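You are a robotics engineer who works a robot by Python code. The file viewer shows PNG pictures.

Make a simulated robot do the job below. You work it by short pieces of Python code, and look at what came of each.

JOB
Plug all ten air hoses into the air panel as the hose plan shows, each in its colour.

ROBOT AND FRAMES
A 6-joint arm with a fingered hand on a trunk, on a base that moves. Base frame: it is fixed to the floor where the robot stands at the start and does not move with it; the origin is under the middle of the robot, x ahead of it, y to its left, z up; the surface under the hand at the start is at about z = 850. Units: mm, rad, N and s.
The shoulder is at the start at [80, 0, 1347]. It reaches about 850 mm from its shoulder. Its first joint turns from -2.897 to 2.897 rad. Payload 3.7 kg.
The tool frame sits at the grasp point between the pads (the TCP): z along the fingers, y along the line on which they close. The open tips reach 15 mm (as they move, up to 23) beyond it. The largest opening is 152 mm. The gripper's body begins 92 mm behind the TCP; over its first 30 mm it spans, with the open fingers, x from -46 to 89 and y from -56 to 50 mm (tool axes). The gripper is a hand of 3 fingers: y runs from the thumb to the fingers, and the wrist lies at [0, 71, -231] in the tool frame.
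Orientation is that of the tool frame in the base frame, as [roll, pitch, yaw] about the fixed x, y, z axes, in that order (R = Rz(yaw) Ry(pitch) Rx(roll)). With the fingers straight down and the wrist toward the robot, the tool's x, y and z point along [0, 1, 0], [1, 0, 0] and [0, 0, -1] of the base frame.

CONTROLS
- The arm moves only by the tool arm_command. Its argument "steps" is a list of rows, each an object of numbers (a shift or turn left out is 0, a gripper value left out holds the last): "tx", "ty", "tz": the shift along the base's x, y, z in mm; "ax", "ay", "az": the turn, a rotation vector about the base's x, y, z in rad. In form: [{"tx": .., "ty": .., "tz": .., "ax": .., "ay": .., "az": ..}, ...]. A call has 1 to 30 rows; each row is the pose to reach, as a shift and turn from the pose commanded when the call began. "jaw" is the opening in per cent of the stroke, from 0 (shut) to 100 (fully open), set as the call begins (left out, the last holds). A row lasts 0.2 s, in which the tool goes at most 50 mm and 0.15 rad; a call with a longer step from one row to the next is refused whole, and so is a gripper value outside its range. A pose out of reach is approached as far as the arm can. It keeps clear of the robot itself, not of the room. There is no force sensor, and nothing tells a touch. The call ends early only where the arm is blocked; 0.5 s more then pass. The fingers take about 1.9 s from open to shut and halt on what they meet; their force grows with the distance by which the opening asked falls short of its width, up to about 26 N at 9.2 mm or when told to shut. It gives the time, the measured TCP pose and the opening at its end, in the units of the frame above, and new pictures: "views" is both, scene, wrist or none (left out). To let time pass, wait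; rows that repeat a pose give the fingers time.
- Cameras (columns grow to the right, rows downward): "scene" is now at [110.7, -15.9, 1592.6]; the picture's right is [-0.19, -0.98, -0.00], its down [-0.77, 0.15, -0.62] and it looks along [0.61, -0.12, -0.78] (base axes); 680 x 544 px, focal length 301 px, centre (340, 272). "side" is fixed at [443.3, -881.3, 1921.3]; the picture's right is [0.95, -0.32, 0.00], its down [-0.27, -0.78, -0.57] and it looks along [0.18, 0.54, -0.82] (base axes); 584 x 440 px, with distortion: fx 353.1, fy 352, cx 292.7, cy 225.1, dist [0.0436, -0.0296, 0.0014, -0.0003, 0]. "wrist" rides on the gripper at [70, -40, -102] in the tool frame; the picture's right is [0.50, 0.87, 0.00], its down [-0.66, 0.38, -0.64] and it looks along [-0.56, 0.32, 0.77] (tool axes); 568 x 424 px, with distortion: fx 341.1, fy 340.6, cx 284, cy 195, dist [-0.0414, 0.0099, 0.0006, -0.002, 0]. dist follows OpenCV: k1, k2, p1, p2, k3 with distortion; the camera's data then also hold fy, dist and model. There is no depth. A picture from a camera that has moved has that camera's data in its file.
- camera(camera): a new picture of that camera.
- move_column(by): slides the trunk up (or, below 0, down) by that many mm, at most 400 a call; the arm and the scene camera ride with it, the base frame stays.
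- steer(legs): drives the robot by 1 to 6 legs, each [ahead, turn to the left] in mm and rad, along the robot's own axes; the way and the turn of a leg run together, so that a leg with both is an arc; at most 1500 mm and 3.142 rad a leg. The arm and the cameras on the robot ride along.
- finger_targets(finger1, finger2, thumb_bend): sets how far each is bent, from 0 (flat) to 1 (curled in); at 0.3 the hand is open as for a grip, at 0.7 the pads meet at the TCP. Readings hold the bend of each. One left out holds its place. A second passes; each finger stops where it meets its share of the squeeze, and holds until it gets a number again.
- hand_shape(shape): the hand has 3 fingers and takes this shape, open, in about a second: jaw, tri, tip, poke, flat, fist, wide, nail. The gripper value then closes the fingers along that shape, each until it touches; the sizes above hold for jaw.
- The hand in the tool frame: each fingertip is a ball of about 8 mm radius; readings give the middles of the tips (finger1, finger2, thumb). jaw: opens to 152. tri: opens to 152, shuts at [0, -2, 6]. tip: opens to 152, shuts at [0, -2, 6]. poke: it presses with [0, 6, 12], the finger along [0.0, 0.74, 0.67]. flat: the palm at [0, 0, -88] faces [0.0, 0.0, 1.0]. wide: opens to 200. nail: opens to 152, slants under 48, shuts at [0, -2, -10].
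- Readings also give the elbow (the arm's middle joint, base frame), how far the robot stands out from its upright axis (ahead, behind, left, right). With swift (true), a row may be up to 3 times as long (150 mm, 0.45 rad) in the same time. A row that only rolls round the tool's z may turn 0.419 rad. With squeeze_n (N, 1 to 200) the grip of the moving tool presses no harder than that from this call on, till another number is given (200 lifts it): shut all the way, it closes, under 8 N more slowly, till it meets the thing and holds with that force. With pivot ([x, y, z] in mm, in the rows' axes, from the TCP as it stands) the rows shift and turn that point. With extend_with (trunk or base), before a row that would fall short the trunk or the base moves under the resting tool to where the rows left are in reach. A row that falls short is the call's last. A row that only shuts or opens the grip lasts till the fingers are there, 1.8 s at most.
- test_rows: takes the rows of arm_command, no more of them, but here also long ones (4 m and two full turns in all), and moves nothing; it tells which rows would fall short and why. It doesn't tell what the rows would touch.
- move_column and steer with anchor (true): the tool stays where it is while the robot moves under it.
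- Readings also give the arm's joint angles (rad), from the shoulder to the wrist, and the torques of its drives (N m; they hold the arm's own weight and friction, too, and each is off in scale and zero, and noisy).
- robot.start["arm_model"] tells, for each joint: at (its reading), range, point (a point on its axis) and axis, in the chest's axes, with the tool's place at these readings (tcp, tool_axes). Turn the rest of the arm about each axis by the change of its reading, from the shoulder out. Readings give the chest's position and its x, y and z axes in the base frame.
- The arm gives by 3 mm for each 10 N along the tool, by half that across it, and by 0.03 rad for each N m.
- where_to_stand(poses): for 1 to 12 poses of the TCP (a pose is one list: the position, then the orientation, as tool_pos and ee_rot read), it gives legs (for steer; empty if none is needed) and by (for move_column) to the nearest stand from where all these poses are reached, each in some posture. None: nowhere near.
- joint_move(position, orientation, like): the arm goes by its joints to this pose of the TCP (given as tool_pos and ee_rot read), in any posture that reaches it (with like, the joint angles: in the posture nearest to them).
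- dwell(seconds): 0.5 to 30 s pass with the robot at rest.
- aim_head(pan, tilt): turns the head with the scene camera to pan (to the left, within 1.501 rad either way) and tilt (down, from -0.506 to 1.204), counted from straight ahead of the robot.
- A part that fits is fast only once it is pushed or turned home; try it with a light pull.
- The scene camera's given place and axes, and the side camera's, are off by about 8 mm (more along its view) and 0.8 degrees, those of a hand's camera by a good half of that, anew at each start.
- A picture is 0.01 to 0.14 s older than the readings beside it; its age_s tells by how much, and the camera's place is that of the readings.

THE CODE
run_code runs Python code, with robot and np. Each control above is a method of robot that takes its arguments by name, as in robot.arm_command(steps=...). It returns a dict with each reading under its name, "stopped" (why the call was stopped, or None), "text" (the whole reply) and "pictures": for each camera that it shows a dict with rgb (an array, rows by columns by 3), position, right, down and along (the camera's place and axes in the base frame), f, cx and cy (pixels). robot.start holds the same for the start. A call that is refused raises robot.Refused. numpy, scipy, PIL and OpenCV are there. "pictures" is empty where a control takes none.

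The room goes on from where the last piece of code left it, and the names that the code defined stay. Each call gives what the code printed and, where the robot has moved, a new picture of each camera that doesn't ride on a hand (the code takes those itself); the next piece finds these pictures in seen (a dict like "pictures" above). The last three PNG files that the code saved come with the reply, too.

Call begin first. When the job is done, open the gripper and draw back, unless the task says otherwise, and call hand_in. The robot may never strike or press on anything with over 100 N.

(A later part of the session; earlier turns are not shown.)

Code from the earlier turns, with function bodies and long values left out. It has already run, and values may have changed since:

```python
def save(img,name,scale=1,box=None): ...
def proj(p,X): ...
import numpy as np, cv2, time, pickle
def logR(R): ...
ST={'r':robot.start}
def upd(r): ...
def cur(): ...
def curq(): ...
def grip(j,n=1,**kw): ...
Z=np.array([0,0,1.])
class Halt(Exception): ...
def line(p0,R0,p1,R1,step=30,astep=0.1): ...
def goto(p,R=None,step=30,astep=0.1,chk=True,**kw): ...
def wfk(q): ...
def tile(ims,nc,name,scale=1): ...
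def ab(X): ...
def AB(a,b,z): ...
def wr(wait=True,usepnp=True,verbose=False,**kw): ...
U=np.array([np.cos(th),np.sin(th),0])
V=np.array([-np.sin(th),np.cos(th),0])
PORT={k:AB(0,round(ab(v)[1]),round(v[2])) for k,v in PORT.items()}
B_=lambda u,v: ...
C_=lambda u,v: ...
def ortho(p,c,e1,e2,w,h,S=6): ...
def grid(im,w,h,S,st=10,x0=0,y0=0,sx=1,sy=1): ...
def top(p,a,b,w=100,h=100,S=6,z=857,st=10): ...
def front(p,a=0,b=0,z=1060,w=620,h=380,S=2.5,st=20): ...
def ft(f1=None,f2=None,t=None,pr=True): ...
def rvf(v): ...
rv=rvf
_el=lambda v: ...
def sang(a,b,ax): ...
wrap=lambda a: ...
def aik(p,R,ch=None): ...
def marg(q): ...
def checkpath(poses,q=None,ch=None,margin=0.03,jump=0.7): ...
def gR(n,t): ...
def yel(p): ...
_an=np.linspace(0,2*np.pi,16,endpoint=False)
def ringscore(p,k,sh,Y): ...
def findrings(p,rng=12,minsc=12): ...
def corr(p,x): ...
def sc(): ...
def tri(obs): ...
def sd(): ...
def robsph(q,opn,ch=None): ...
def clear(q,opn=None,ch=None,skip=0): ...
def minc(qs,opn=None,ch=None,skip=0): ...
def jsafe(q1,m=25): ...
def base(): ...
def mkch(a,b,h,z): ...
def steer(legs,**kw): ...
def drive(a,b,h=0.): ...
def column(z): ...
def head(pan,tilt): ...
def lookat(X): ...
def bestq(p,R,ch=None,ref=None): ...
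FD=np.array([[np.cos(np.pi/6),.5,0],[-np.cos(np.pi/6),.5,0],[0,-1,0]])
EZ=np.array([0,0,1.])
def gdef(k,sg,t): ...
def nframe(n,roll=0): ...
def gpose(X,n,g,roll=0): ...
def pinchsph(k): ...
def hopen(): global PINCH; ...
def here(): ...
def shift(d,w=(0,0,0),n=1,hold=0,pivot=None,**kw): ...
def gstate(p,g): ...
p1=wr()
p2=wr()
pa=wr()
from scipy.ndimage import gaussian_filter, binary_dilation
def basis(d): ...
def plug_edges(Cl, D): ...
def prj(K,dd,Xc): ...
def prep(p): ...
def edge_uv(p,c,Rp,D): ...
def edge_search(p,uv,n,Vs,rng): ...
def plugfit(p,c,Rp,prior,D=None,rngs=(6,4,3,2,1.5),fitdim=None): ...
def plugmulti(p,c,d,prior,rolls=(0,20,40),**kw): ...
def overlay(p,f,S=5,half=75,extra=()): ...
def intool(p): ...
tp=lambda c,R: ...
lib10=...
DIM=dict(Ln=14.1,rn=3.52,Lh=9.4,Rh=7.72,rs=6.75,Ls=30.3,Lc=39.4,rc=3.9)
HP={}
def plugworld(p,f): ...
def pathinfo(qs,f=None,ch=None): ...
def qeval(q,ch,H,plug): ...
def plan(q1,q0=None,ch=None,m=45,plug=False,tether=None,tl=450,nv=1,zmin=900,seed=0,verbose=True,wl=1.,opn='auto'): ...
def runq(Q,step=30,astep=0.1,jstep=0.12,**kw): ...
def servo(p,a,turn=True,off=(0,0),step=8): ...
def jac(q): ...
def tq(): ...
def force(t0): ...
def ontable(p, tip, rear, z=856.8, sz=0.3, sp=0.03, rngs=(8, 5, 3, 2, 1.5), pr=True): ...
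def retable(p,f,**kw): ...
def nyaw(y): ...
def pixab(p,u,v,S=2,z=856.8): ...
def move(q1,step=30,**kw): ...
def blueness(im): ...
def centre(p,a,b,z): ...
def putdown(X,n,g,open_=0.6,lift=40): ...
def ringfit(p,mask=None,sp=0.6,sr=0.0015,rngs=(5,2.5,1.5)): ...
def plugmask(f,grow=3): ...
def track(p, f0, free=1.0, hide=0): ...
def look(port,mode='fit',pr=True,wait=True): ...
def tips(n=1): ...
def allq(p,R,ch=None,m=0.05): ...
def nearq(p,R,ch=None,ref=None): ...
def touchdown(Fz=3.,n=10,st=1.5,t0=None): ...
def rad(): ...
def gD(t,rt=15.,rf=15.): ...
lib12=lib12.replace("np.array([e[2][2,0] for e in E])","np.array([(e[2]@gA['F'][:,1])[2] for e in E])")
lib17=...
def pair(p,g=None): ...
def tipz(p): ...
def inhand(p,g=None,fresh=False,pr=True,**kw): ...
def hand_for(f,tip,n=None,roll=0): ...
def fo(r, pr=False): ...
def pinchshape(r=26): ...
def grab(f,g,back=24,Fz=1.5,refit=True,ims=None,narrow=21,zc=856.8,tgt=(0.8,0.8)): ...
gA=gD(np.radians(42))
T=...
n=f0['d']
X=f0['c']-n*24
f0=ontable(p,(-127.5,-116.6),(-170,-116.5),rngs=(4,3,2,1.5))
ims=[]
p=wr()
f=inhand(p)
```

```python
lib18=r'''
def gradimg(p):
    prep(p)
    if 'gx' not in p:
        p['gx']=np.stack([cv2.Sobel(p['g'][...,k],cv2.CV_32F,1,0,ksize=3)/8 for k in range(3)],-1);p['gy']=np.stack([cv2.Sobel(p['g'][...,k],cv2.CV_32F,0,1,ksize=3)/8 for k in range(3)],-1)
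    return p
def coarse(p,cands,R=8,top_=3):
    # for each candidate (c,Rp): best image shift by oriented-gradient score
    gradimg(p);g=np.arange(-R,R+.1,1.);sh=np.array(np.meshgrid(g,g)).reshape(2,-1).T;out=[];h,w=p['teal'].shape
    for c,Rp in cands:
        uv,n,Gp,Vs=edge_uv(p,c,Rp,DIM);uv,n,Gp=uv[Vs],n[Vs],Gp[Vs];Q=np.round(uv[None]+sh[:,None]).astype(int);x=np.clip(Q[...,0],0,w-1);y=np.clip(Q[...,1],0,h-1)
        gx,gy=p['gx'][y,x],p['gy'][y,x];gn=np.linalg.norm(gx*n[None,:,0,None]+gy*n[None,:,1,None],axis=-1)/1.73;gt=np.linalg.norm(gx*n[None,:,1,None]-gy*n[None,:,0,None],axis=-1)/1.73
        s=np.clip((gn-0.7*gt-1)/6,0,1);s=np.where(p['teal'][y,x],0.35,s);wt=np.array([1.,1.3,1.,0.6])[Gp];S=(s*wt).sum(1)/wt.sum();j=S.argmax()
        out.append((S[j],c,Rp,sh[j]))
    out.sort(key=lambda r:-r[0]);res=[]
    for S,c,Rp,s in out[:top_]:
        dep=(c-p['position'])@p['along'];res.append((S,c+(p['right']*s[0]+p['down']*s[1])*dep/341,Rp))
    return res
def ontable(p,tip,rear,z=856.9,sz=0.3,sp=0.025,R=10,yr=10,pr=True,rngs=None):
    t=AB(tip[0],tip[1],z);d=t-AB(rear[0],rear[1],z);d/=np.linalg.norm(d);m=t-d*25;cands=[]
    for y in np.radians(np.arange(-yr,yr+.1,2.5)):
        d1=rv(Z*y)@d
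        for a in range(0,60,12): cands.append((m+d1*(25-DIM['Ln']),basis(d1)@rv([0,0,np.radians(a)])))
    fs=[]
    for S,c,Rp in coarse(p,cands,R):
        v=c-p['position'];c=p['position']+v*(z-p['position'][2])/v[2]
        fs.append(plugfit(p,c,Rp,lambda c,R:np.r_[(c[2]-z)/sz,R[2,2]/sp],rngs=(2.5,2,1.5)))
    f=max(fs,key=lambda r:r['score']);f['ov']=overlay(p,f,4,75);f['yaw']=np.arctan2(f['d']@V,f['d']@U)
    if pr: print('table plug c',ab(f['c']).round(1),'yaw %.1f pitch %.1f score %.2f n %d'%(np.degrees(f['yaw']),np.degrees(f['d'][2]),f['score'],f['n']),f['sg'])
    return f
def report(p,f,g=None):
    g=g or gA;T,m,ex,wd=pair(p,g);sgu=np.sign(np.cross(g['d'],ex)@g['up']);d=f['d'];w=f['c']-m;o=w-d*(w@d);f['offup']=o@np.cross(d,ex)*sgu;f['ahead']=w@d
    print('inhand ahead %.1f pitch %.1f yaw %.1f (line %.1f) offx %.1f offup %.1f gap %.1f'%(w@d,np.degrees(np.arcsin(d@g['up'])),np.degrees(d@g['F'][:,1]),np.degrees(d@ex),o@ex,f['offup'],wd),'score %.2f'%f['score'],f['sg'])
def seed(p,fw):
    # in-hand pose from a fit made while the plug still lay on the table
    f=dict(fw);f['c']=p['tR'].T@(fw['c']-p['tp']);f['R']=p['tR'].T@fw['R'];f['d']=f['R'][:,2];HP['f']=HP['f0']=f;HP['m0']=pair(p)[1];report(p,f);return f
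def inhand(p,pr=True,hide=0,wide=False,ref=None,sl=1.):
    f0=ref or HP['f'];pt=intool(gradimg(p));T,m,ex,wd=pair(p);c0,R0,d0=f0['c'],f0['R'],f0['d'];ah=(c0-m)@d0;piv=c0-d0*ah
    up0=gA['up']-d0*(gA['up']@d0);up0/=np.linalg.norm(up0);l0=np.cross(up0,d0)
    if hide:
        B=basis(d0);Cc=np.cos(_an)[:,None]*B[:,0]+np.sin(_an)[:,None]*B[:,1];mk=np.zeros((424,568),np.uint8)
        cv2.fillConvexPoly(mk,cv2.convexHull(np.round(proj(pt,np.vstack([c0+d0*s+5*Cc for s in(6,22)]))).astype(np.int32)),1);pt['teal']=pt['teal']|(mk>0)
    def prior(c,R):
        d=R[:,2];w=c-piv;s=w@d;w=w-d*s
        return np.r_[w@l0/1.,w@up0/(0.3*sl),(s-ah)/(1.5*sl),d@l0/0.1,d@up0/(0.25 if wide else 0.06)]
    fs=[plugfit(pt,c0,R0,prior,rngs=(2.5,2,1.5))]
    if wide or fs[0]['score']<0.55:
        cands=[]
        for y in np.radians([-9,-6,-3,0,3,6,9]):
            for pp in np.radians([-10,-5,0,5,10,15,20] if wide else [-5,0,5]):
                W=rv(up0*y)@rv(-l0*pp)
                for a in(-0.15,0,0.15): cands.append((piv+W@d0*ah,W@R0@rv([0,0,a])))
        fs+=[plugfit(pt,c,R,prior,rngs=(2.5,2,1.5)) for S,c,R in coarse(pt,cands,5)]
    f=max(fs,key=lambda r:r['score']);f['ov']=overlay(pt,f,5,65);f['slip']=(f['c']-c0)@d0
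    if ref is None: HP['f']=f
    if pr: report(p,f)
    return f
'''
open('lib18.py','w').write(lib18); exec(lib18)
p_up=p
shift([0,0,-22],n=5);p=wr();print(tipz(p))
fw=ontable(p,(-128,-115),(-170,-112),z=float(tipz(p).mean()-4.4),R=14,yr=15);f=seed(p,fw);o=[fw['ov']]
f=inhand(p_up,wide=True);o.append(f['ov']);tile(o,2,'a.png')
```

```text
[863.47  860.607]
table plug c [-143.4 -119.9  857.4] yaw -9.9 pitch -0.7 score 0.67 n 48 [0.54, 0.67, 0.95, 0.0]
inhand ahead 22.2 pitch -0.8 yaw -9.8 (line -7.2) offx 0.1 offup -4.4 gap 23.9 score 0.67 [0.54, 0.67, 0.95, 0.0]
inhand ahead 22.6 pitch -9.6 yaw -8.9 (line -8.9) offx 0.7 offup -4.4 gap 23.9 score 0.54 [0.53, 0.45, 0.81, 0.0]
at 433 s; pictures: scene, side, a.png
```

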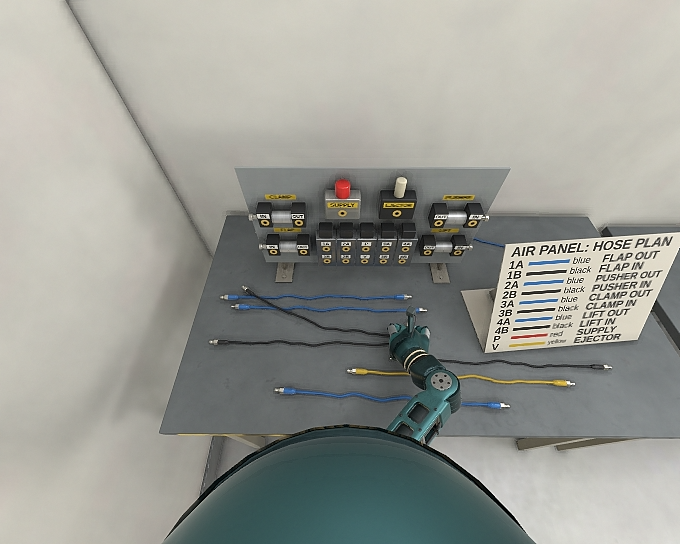

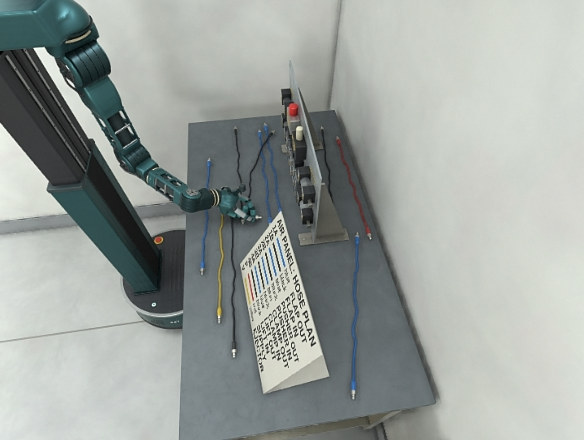

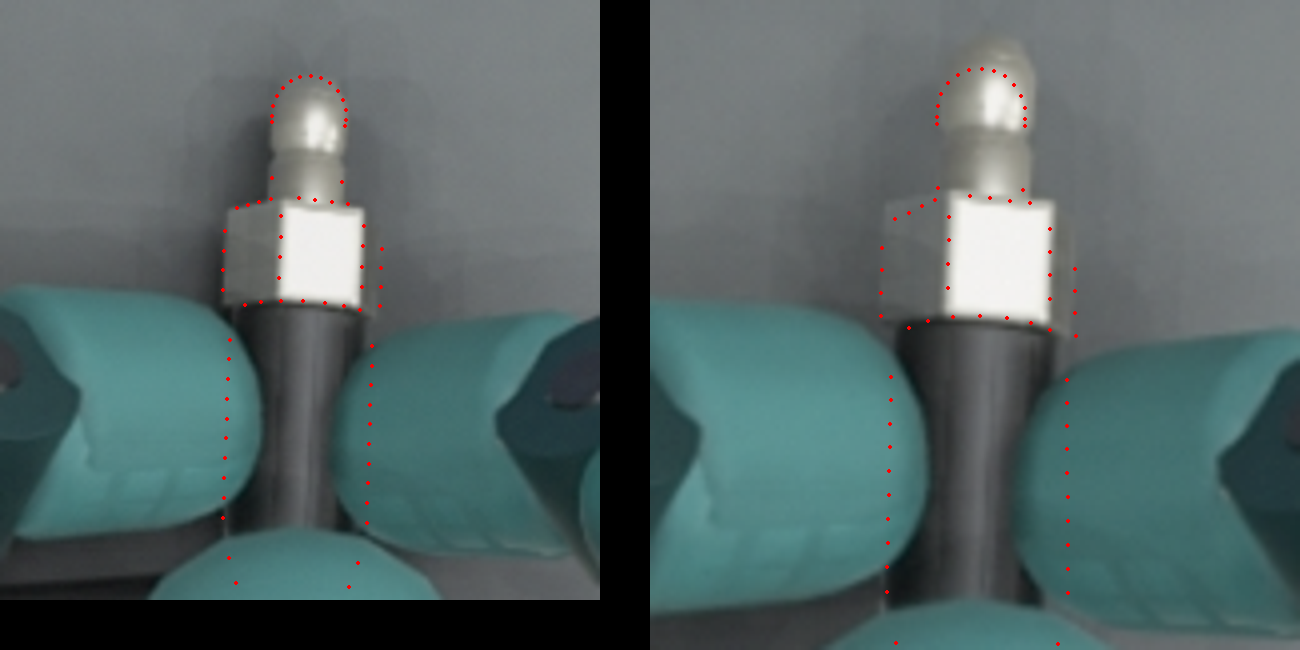

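```python
lib10c=r'''
def prep(p):
    if 'g4' not in p:
        im=p['rgb'].astype(np.float32);g=np.sqrt(np.minimum(im,175)+8)*16
        wm=4.5*np.clip(gaussian_filter(im[...,0]-im[...,2],0.7),-16,22)
        p['g']=np.dstack([gaussian_filter(g,(0.6,0.6,0)),wm]).astype(np.float32);p['g4']=1;p.pop('gx',None)
        b=gaussian_filter(im,(1,1,0));teal=(b[...,1]>b[...,0]*1.3+4)&(b[...,1]>b[...,2]*0.85)
        p['teal']=binary_dilation(teal,iterations=2)
    return p
'''
exec(lib10.replace("for k in range(3)],-1)","for k in range(4)],-1)").replace("DIM=dict(Ln=12.","DIM0=dict(Ln=12."));exec(lib10c)
lib18=lib18.replace("for k in range(3)]","for k in range(4)]");exec(lib18)
fw=ontable(p,(-128,-115),(-170,-112),z=float(tipz(p).mean()-4.4),R=14,yr=15);f=seed(p,fw);o=[fw['ov']]
f=inhand(p_up,wide=True);o.append(f['ov']);o.append(cv2.resize(np.clip(p_up['g'][50:180,200:330,3]*1.3+110,0,255).astype(np.uint8)[...,None].repeat(3,2),None,fx=5,fy=5));tile(o,3,'a.png')
for p_ in(p1,p2,pa):
    f_=plugmulti(p_,AB(-154.3,310,857),V,tp,fitdim=list(DIM),rngs=(3,2,1.5,1.5),rolls=(0,30));print(ab(f_['c']),f_['score'],np.array(list(f_['D'].values())))
```

```text
table plug c [-143.5 -119.9  857.5] yaw -10.2 pitch -0.9 score 0.76 n 48 [0.75, 0.72, 0.94, 0.0]
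inhand ahead 22.2 pitch -1.0 yaw -10.0 (line -7.0) offx 0.1 offup -4.2 gap 23.9 score 0.76 [0.75, 0.72, 0.94, 0.0]
inhand ahead 22.1 pitch -0.8 yaw -11.1 (line -5.9) offx -0.4 offup -4.2 gap 23.9 score 0.68 [0.8, 0.54, 0.87, 0.0]
[-155.04   309.948  856.997] 0.9157226992396007 [14.051  3.407  9.549  7.68   6.967 29.283 39.256  3.514]
[-154.177  309.502  857.   ] 0.9124027520447947 [13.978  3.517  9.389  7.81   6.755 30.179 39.432  4.009]
[-154.826  310.94   857.   ] 0.9145100788569474 [13.926  3.481  9.495  7.678  6.685 30.38  39.409  3.931]
at 433 s; pictures: a.png
```

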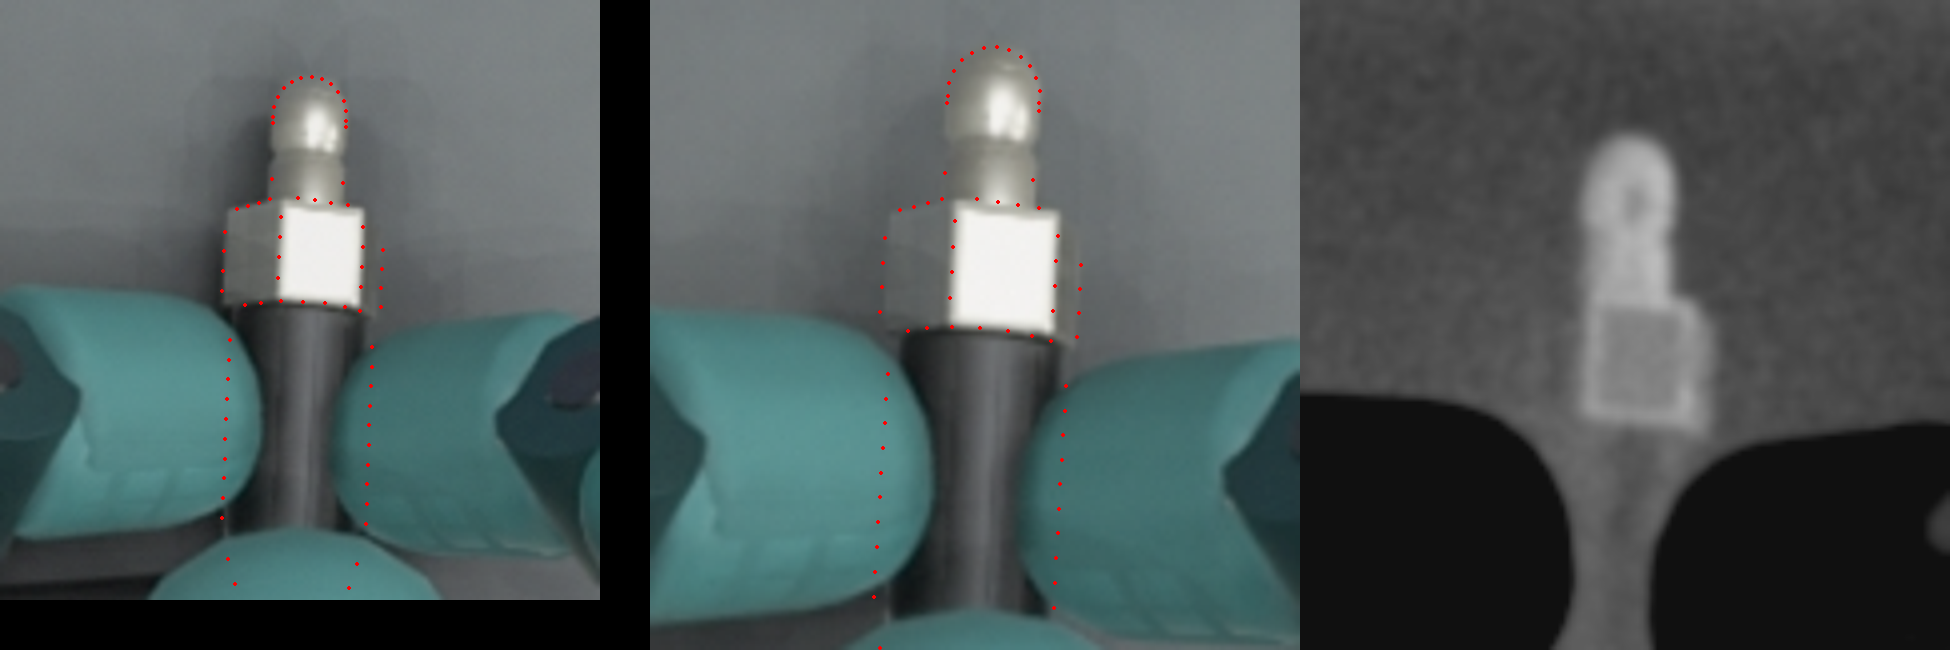

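```python
import inspect
fs=[k for k,v in globals().items() if inspect.isfunction(v)]
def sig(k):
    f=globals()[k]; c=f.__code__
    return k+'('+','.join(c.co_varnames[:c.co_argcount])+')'
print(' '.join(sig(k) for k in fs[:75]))
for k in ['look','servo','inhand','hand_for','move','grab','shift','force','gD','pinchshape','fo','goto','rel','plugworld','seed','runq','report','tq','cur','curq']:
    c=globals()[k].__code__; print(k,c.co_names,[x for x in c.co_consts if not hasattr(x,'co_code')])
print(HP.keys(), HP['f'].keys())
print(ST if len(str(ST))<3000 else list(ST.keys()))
```

```text
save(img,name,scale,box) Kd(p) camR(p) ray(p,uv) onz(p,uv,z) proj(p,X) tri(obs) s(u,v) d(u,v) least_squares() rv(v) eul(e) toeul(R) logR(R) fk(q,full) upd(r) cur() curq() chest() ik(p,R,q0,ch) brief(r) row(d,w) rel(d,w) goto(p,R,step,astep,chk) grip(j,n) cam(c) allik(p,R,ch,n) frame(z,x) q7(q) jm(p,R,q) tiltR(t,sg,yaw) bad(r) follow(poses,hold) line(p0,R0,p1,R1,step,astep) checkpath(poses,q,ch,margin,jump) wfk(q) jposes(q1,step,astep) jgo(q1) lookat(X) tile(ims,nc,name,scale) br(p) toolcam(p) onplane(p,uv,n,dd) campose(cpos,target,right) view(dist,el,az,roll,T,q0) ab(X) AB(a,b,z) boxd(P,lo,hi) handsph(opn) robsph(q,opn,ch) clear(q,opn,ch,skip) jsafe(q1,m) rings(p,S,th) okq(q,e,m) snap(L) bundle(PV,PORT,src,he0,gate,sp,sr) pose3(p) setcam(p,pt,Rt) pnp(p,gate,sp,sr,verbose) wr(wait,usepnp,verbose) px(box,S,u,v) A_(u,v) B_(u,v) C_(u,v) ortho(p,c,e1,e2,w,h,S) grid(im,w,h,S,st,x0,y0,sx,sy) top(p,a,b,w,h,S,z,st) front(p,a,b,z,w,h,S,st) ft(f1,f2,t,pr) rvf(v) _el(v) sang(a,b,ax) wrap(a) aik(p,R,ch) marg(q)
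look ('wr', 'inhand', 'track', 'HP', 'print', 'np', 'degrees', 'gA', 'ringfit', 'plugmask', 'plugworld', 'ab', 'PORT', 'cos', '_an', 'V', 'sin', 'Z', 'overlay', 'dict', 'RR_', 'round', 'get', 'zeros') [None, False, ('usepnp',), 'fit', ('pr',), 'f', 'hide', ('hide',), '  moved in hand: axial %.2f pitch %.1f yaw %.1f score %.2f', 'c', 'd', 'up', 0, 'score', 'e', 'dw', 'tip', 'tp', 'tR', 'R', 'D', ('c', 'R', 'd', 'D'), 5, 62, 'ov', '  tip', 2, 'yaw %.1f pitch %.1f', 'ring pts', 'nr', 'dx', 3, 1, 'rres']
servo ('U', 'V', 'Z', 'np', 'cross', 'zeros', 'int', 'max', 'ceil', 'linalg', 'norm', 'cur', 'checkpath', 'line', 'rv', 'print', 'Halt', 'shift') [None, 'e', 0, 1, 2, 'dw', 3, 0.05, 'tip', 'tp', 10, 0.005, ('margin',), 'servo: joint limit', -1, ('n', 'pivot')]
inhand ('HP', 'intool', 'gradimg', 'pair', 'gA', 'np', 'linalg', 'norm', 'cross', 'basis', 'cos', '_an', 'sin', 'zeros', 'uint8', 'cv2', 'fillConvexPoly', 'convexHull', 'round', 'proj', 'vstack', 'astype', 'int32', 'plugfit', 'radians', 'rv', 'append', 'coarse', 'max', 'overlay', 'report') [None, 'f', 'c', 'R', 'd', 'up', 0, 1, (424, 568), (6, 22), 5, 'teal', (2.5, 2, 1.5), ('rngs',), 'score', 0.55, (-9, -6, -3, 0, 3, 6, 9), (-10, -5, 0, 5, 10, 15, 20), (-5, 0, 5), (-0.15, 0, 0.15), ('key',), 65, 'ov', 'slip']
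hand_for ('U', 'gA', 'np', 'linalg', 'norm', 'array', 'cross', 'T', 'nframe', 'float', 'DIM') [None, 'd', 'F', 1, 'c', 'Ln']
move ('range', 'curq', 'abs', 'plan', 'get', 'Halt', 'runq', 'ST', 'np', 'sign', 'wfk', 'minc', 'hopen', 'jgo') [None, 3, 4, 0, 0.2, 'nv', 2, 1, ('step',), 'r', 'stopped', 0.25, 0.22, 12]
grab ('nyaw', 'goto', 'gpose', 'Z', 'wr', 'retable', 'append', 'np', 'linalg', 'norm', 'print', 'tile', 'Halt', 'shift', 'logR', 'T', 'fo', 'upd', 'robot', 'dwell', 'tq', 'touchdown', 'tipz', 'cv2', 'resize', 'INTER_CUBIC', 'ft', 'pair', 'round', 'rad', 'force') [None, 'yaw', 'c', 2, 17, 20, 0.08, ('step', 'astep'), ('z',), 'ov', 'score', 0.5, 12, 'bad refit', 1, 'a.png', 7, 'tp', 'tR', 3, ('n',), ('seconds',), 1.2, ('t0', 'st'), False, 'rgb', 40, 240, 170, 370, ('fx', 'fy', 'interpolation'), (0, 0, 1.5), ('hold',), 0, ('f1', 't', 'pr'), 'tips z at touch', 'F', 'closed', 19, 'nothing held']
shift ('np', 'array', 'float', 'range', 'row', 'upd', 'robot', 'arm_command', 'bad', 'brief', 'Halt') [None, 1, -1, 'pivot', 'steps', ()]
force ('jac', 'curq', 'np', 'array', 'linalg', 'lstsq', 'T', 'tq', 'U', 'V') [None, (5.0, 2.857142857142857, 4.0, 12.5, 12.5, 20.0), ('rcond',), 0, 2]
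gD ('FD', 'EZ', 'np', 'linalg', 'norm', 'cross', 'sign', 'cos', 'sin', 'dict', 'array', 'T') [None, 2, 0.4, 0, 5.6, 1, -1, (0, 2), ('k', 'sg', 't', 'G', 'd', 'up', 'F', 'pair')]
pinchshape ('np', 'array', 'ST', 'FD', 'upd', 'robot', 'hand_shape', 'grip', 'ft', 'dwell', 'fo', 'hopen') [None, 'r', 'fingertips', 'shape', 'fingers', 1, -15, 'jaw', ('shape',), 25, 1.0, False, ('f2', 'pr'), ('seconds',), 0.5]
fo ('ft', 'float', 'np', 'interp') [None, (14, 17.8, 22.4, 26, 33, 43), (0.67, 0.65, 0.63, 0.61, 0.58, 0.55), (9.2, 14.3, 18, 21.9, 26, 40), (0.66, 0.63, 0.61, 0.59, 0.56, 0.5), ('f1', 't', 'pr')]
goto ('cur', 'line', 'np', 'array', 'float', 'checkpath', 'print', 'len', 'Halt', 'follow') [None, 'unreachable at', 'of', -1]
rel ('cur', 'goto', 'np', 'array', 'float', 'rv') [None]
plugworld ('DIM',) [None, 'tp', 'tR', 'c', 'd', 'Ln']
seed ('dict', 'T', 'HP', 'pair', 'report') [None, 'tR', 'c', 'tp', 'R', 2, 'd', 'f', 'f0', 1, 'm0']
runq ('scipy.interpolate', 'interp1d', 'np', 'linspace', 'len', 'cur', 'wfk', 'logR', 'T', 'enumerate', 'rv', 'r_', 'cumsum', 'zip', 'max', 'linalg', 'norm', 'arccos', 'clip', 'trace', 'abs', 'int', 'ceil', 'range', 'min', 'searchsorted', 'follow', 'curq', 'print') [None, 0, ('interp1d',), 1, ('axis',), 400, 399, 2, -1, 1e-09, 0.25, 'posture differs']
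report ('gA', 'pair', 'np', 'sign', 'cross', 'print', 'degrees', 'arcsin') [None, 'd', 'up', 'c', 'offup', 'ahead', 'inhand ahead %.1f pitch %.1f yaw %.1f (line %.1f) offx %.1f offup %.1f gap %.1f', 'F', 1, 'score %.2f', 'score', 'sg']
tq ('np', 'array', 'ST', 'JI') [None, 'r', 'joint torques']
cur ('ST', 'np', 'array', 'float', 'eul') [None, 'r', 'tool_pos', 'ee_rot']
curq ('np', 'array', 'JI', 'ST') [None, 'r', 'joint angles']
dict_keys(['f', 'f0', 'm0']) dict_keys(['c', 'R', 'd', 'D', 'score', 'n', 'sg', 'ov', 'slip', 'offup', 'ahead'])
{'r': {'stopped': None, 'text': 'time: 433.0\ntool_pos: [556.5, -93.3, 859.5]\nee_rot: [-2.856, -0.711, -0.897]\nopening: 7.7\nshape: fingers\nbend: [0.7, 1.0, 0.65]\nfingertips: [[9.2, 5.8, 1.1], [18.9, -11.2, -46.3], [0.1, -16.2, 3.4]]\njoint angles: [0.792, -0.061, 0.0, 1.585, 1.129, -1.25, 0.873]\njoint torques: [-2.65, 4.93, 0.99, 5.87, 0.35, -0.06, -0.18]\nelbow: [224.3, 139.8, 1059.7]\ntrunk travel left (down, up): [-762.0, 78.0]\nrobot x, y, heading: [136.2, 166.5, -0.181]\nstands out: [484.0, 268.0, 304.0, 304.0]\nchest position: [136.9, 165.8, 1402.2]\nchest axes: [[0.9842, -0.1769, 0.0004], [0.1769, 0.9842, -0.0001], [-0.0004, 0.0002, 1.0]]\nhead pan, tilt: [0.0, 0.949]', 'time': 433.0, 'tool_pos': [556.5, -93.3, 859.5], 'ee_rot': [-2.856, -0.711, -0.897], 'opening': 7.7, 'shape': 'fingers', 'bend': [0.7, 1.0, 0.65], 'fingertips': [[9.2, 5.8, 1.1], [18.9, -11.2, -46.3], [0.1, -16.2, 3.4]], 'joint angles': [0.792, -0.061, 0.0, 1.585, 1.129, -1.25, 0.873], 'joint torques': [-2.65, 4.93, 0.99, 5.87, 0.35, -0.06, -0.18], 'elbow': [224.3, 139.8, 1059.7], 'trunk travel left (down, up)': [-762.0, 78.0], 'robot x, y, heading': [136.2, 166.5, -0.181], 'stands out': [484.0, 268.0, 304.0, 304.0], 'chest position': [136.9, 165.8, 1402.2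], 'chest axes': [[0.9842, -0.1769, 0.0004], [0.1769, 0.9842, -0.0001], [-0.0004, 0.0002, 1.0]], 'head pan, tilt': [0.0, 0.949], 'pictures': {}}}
at 433 s; pictures: none, as the robot has not moved
```

```python
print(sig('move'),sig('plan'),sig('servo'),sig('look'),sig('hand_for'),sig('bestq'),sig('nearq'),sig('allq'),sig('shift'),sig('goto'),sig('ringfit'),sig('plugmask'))
print(PORT['1B'],DIM)
shift((0,0,12),n=3)
shift((0,0,40),n=4)
p=wr(usepnp=False)
f=inhand(p)
save(f['ov'],'a.png',1)
save(p['rgb'],'b.png',1.5)
print(rad())
```

```text
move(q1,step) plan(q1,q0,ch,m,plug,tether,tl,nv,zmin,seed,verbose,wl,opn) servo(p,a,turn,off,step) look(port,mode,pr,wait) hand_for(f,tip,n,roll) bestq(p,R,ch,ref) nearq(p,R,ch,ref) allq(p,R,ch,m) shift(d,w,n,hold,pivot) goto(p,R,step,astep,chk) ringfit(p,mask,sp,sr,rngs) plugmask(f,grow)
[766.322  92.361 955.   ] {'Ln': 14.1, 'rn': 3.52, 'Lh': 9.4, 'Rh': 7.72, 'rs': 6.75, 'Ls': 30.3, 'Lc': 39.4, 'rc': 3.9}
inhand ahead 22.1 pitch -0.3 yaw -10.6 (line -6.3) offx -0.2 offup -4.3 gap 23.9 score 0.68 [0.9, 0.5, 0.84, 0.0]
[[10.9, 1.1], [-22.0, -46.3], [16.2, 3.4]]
at 436 s; pictures: scene, side, a.png, b.png
```

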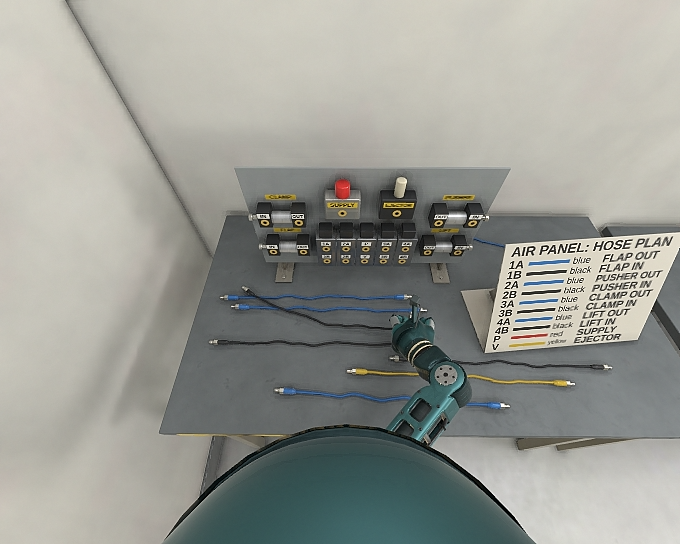

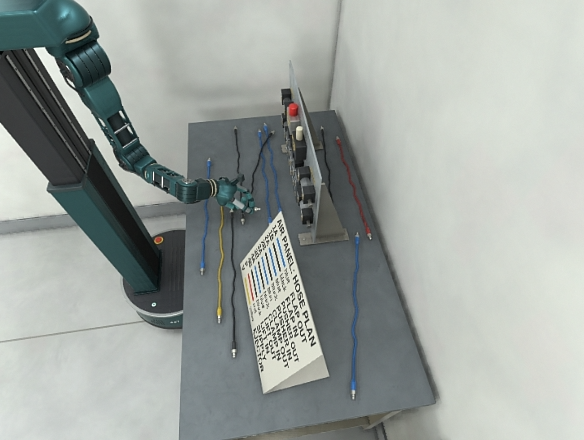

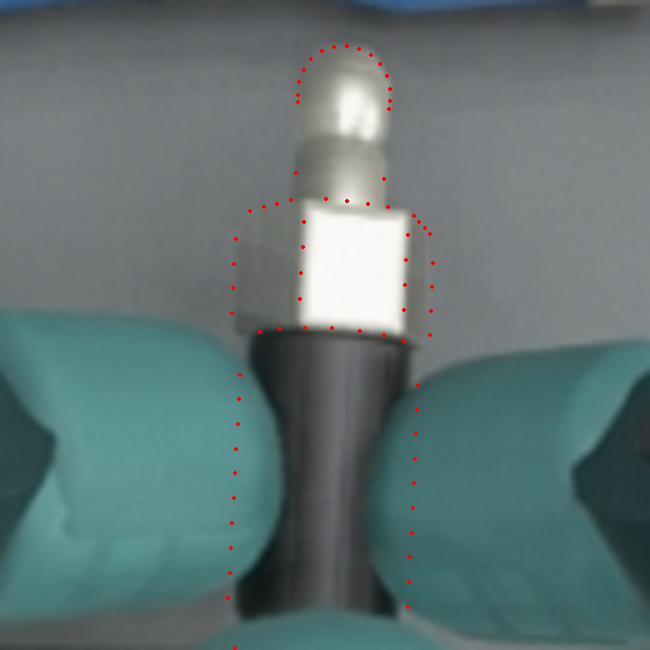

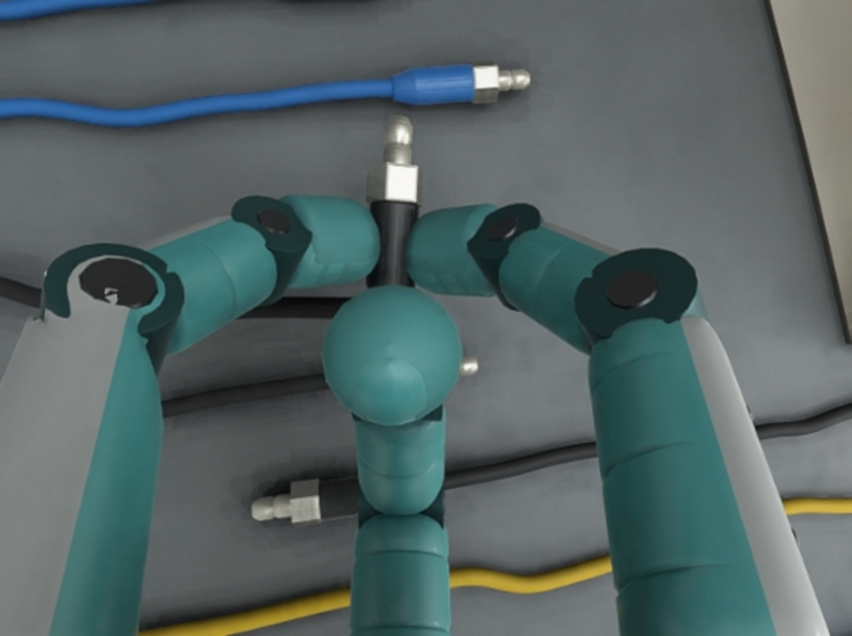

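```python
f=HP['f']
P,R=hand_for(f,PORT['1B']-25*U)
q1=nearq(P,R); print(q1, curq())
p0,R0=cur()
print(checkpath(line(p0,R0,P,R,20,0.08)))
print(ab(P), np.degrees(np.linalg.norm(logR(R@R0.T))))
```

```text
[ 0.034  0.026  1.856  0.735 -0.986  1.555] [ 0.789 -0.075  1.794  1.077 -1.337  1.058]
(True, [array([ 0.733, -0.085,  1.816,  1.063, -1.305,  1.088]), array([ 0.672, -0.093,  1.837,  1.045, -1.272,  1.122]), array([ 0.611, -0.098,  1.855,  1.025, -1.238,  1.159]), array([ 0.548, -0.099,  1.87 ,  1.003, -1.205,  1.197]), array([ 0.486, -0.097,  1.882,  0.978, -1.173,  1.236]), array([ 0.424, -0.092,  1.89 ,  0.952, -1.142,  1.276]), array([ 0.363, -0.084,  1.895,  0.923, -1.113,  1.317]), array([ 0.303, -0.072,  1.897,  0.893, -1.086,  1.358]), array([ 0.245, -0.058,  1.895,  0.861, -1.061,  1.4  ]), array([ 0.189, -0.041,  1.89 ,  0.829, -1.039,  1.441]), array([ 0.135, -0.021,  1.882,  0.797, -1.019,  1.48 ]), array([ 0.083,  0.002,  1.871,  0.765, -1.001,  1.519]), array([ 0.034,  0.026,  1.856,  0.735, -0.986,  1.555])])
[-67.424 101.471 956.776] 10.71450094296969
at 436 s; pictures: none, as the robot has not moved
```

```python
Pm,Rm=hand_for(f,PORT['1B']-60*U)
goto(Pm,Rm,step=20)
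goto(P,R,step=12)
p=look('1B')
save(p['ov'],'a.png',1); save(p['rgb'],'b.png',1.5)
print(p['e'],p['dw'])
```

```text
inhand ahead 26.4 pitch -0.3 yaw -10.6 (line -24.6) offx 1.0 offup -3.5 gap 12.6 score 0.00 [0.0, 0.0, 0.0, 0.0]
  tip [-26.13  -0.58   0.28] yaw 0.0 pitch -0.2 ring pts 112 dx [0.1 0.4 0.2] 0.23
[-26.13   -0.578   0.284] [ 0.983 -0.185 -0.003]
at 440 s; pictures: scene, side, a.png, b.png
```

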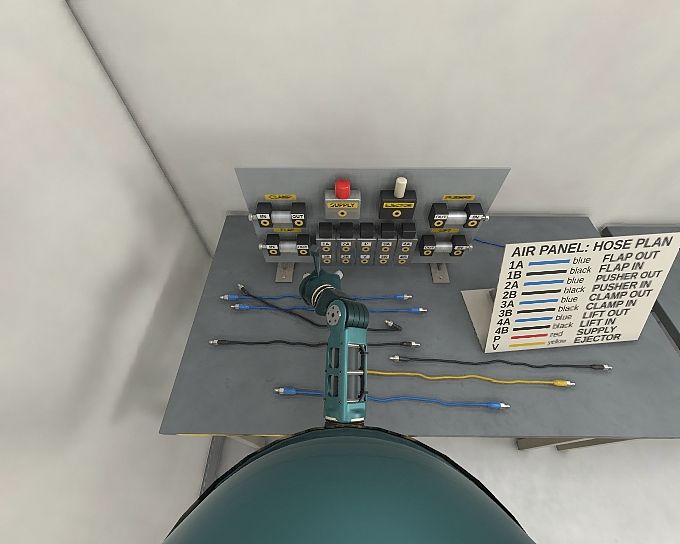

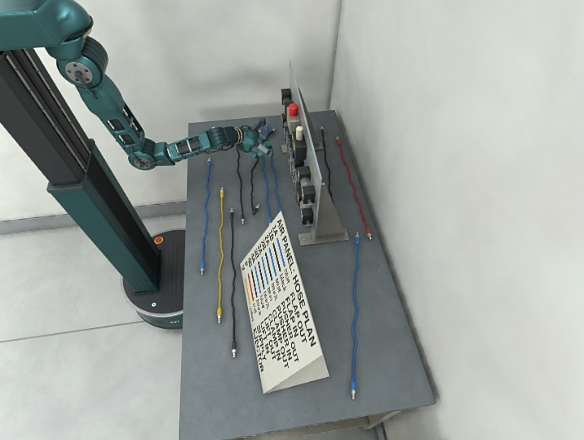

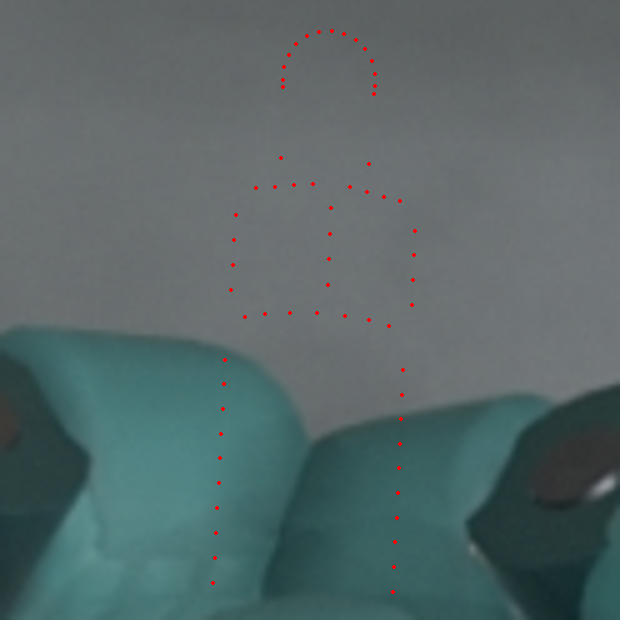

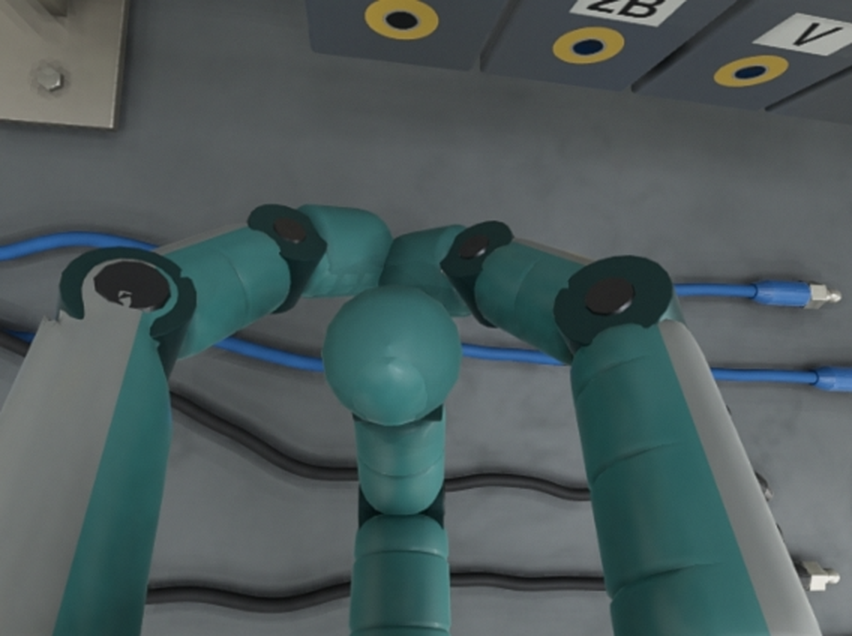

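```python
shift(-60*U+30*Z,n=4)
ims=[]
upd(robot.hand_shape(shape='nail'))
for j in (100,40,31,25,20,15,10,5,0):
    grip(j)
    r=ST['r']; print(j,r['opening'],r['bend'],r['fingertips'])
    if j in (31,20,10,0):
        ims.append(wr(usepnp=False)['rgb'])
tile(ims,2,'a.png',1.3)
```

```text
100 151.7 [0.3, 0.3, 0.3] [[72.4, 42.5, 5.8], [-71.6, 42.2, 6.7], [-0.1, -85.0, 6.3]]
40 59.4 [0.57, 0.57, 0.48] [[30.6, 17.7, -1.9], [-31.8, 17.7, -1.1], [-0.6, -37.0, -0.1]]
31 47.4 [0.63, 0.63, 0.49] [[26.9, 14.8, -10.1], [-26.7, 14.5, -9.5], [0.0, -31.2, -10.5]]
25 38.6 [0.65, 0.66, 0.52] [[23.2, 13.4, -10.7], [-23.1, 13.2, -9.8], [-0.4, -27.1, -10.7]]
20 29.1 [0.68, 0.68, 0.54] [[19.2, 11.5, -9.5], [-19.6, 11.0, -10.0], [0.3, -22.9, -10.0]]
15 22.1 [0.71, 0.71, 0.56] [[16.4, 8.1, -10.8], [-16.5, 8.4, -11.2], [-0.4, -20.2, -10.2]]
10 15.7 [0.72, 0.73, 0.58] [[13.1, 6.6, -9.7], [-12.0, 7.1, -10.8], [-1.0, -15.8, -9.8]]
5 8.3 [0.75, 0.75, 0.6] [[7.4, 5.7, -11.8], [-7.4, 5.2, -11.5], [-0.1, -11.8, -11.4]]
0 0.1 [0.76, 0.76, 0.9] [[6.5, 2.8, -10.4], [-5.7, 3.2, -10.4], [0.7, -6.8, -11.2]]
at 454 s; pictures: scene, side, a.png
```

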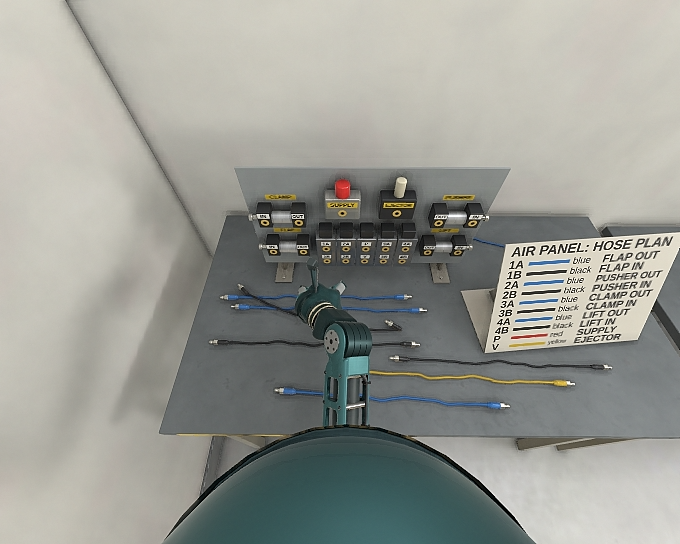

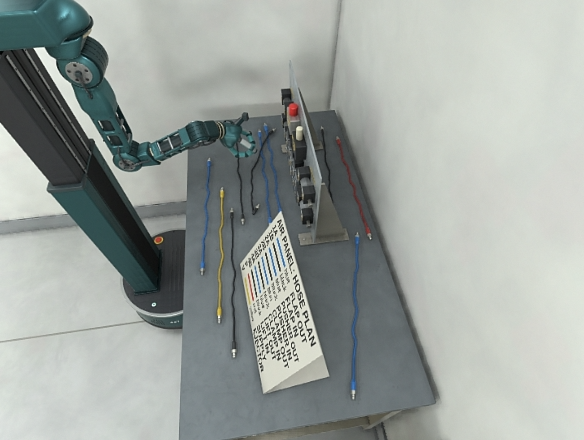

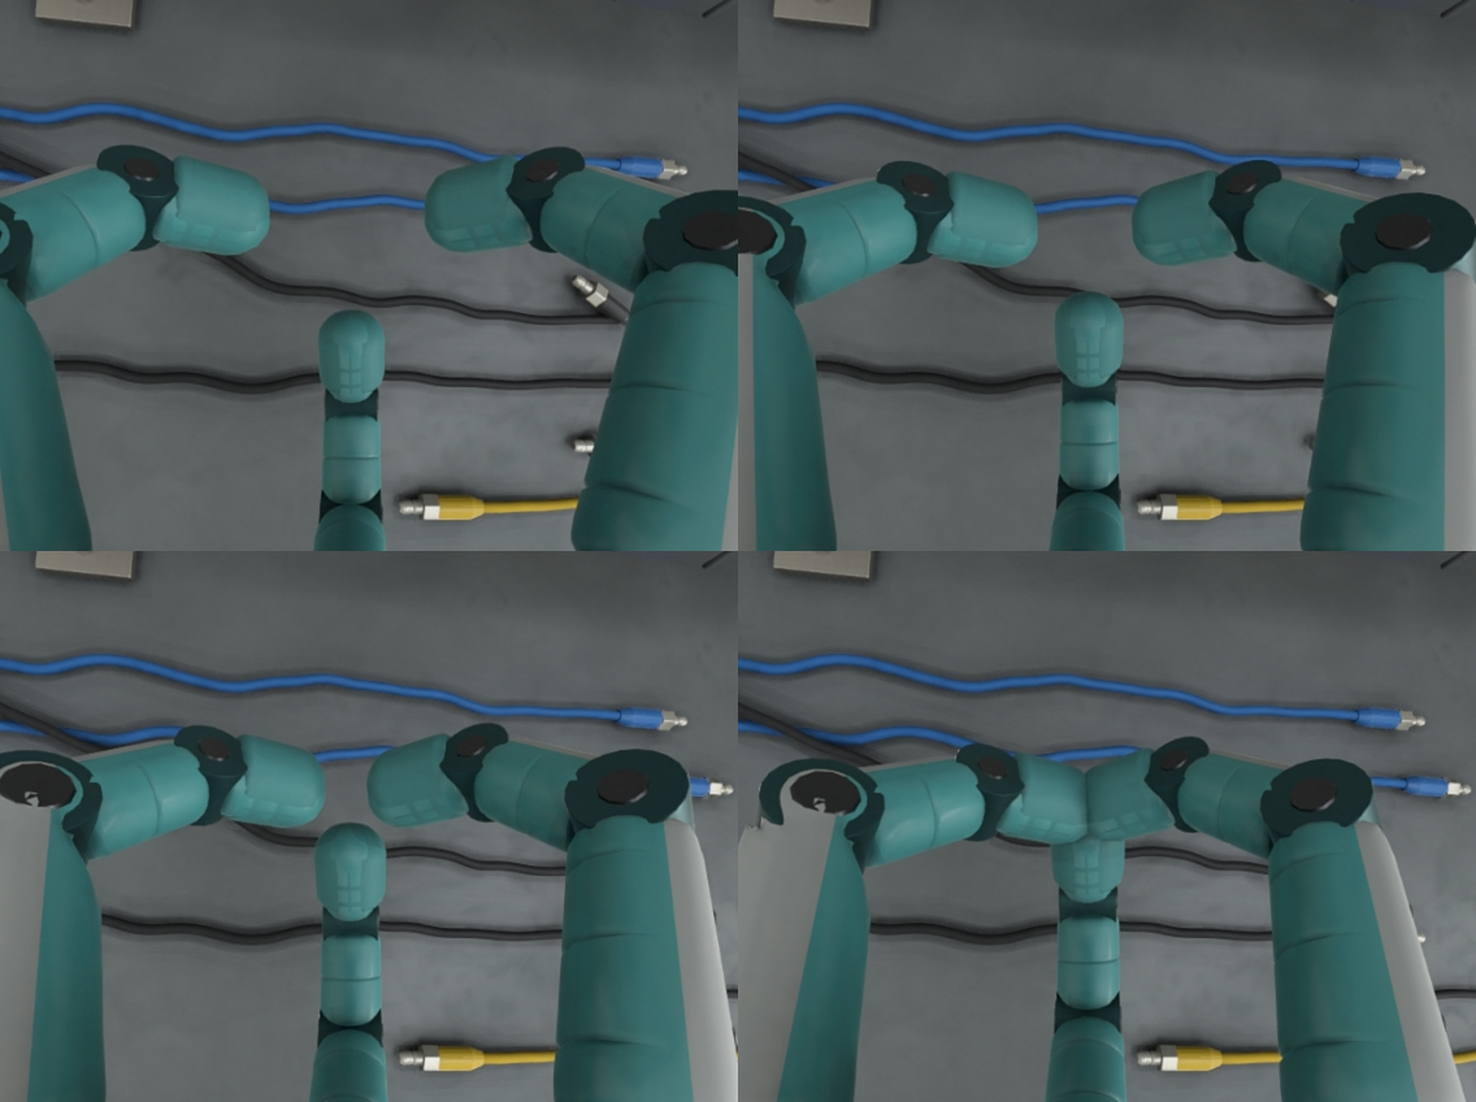

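```python
grip(31)
EE=np.array([-0.5,-0.866,0]); WW=np.array([-0.866,0.5,0]); EZ_=np.array([0,0,1.])
def Rup(n,e=None,th_=0):
    # tool orientation with tool direction e along horizontal n, fingers down, then leaned by th_ (leading side down)
    e=EE if e is None else e
    e=e/np.linalg.norm(e)
    A=np.c_[e,np.cross(EZ_,e),EZ_]; B=np.c_[n,np.cross(-Z,n),-Z]
    return rv(np.cross(Z,n)*th_)@B@A.T
print(ab(cur()[0]),curq())
for yaw in (40,60,90,-90,-45,0):
    for th_ in (0,55):
        R=Rup(nyaw(np.radians(yaw)),None,np.radians(th_))
        print(yaw,th_,[np.round(q,2).tolist() for q in allq(AB(-150,-75,870),R)])
print(nyaw(np.radians(90)),V)
```

```text
[-128.562   99.814  986.5  ] [ 0.042 -0.126  2.14   0.686 -1.094  1.649]
40 0 [[0.43, 0.2, 1.61, 0.39, -1.22, 2.52]]
40 55 []
60 0 [[0.47, 0.25, 1.53, 0.58, -1.38, 2.16]]
60 55 [[-0.03, 0.49, 0.96, -0.46, -1.35, 2.57]]
90 0 [[0.5, 0.36, 1.37, 0.7, -1.67, 1.69]]
90 55 [[-0.04, 0.2, 1.41, -0.34, -1.3, 2.02]]
-90 0 [[0.18, 0.45, 1.22, -0.68, -1.87, -1.36]]
-90 55 []
-45 0 [[0.18, 0.27, 1.5, -0.63, -1.46, -2.03]]
-45 55 []
0 0 [[0.29, 0.17, 1.64, -0.17, -1.13, -2.89]]
0 55 []
[0.185 0.983 0.   ] [0.185 0.983 0.   ]
at 455 s; pictures: scene, side
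```

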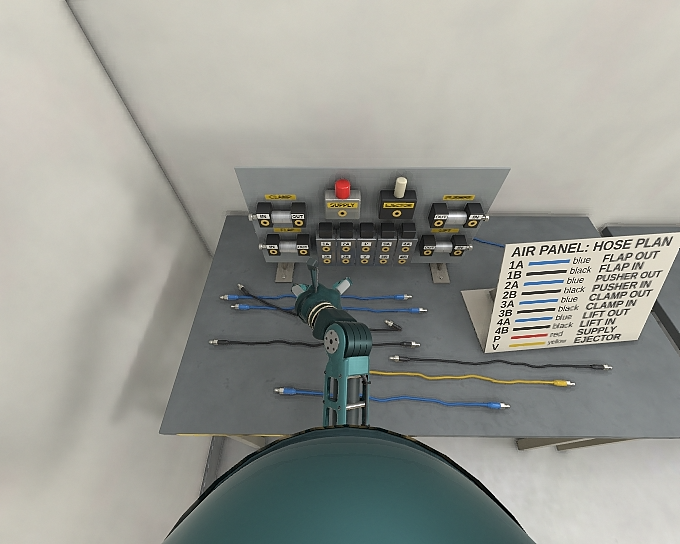

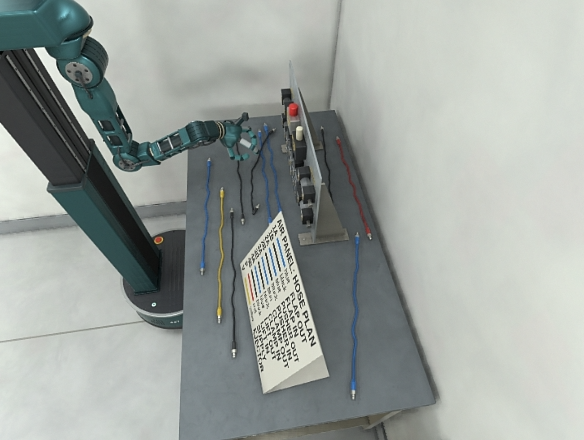

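```python
R=Rup(nyaw(np.radians(50)))
q=nearq(AB(-150,-60,930),R); print(q)
move(q)
p=wr()
save(top(p,-160,-50,200,160,5),'a.png',1); save(p['rgb'],'b.png',1.5)
```

```text
[ 0.415  0.237  1.782  0.459 -1.481  2.471]
plan ok True min clr 65 len 180 zmax 990
at 462 s; pictures: scene, side, a.png, b.png
```

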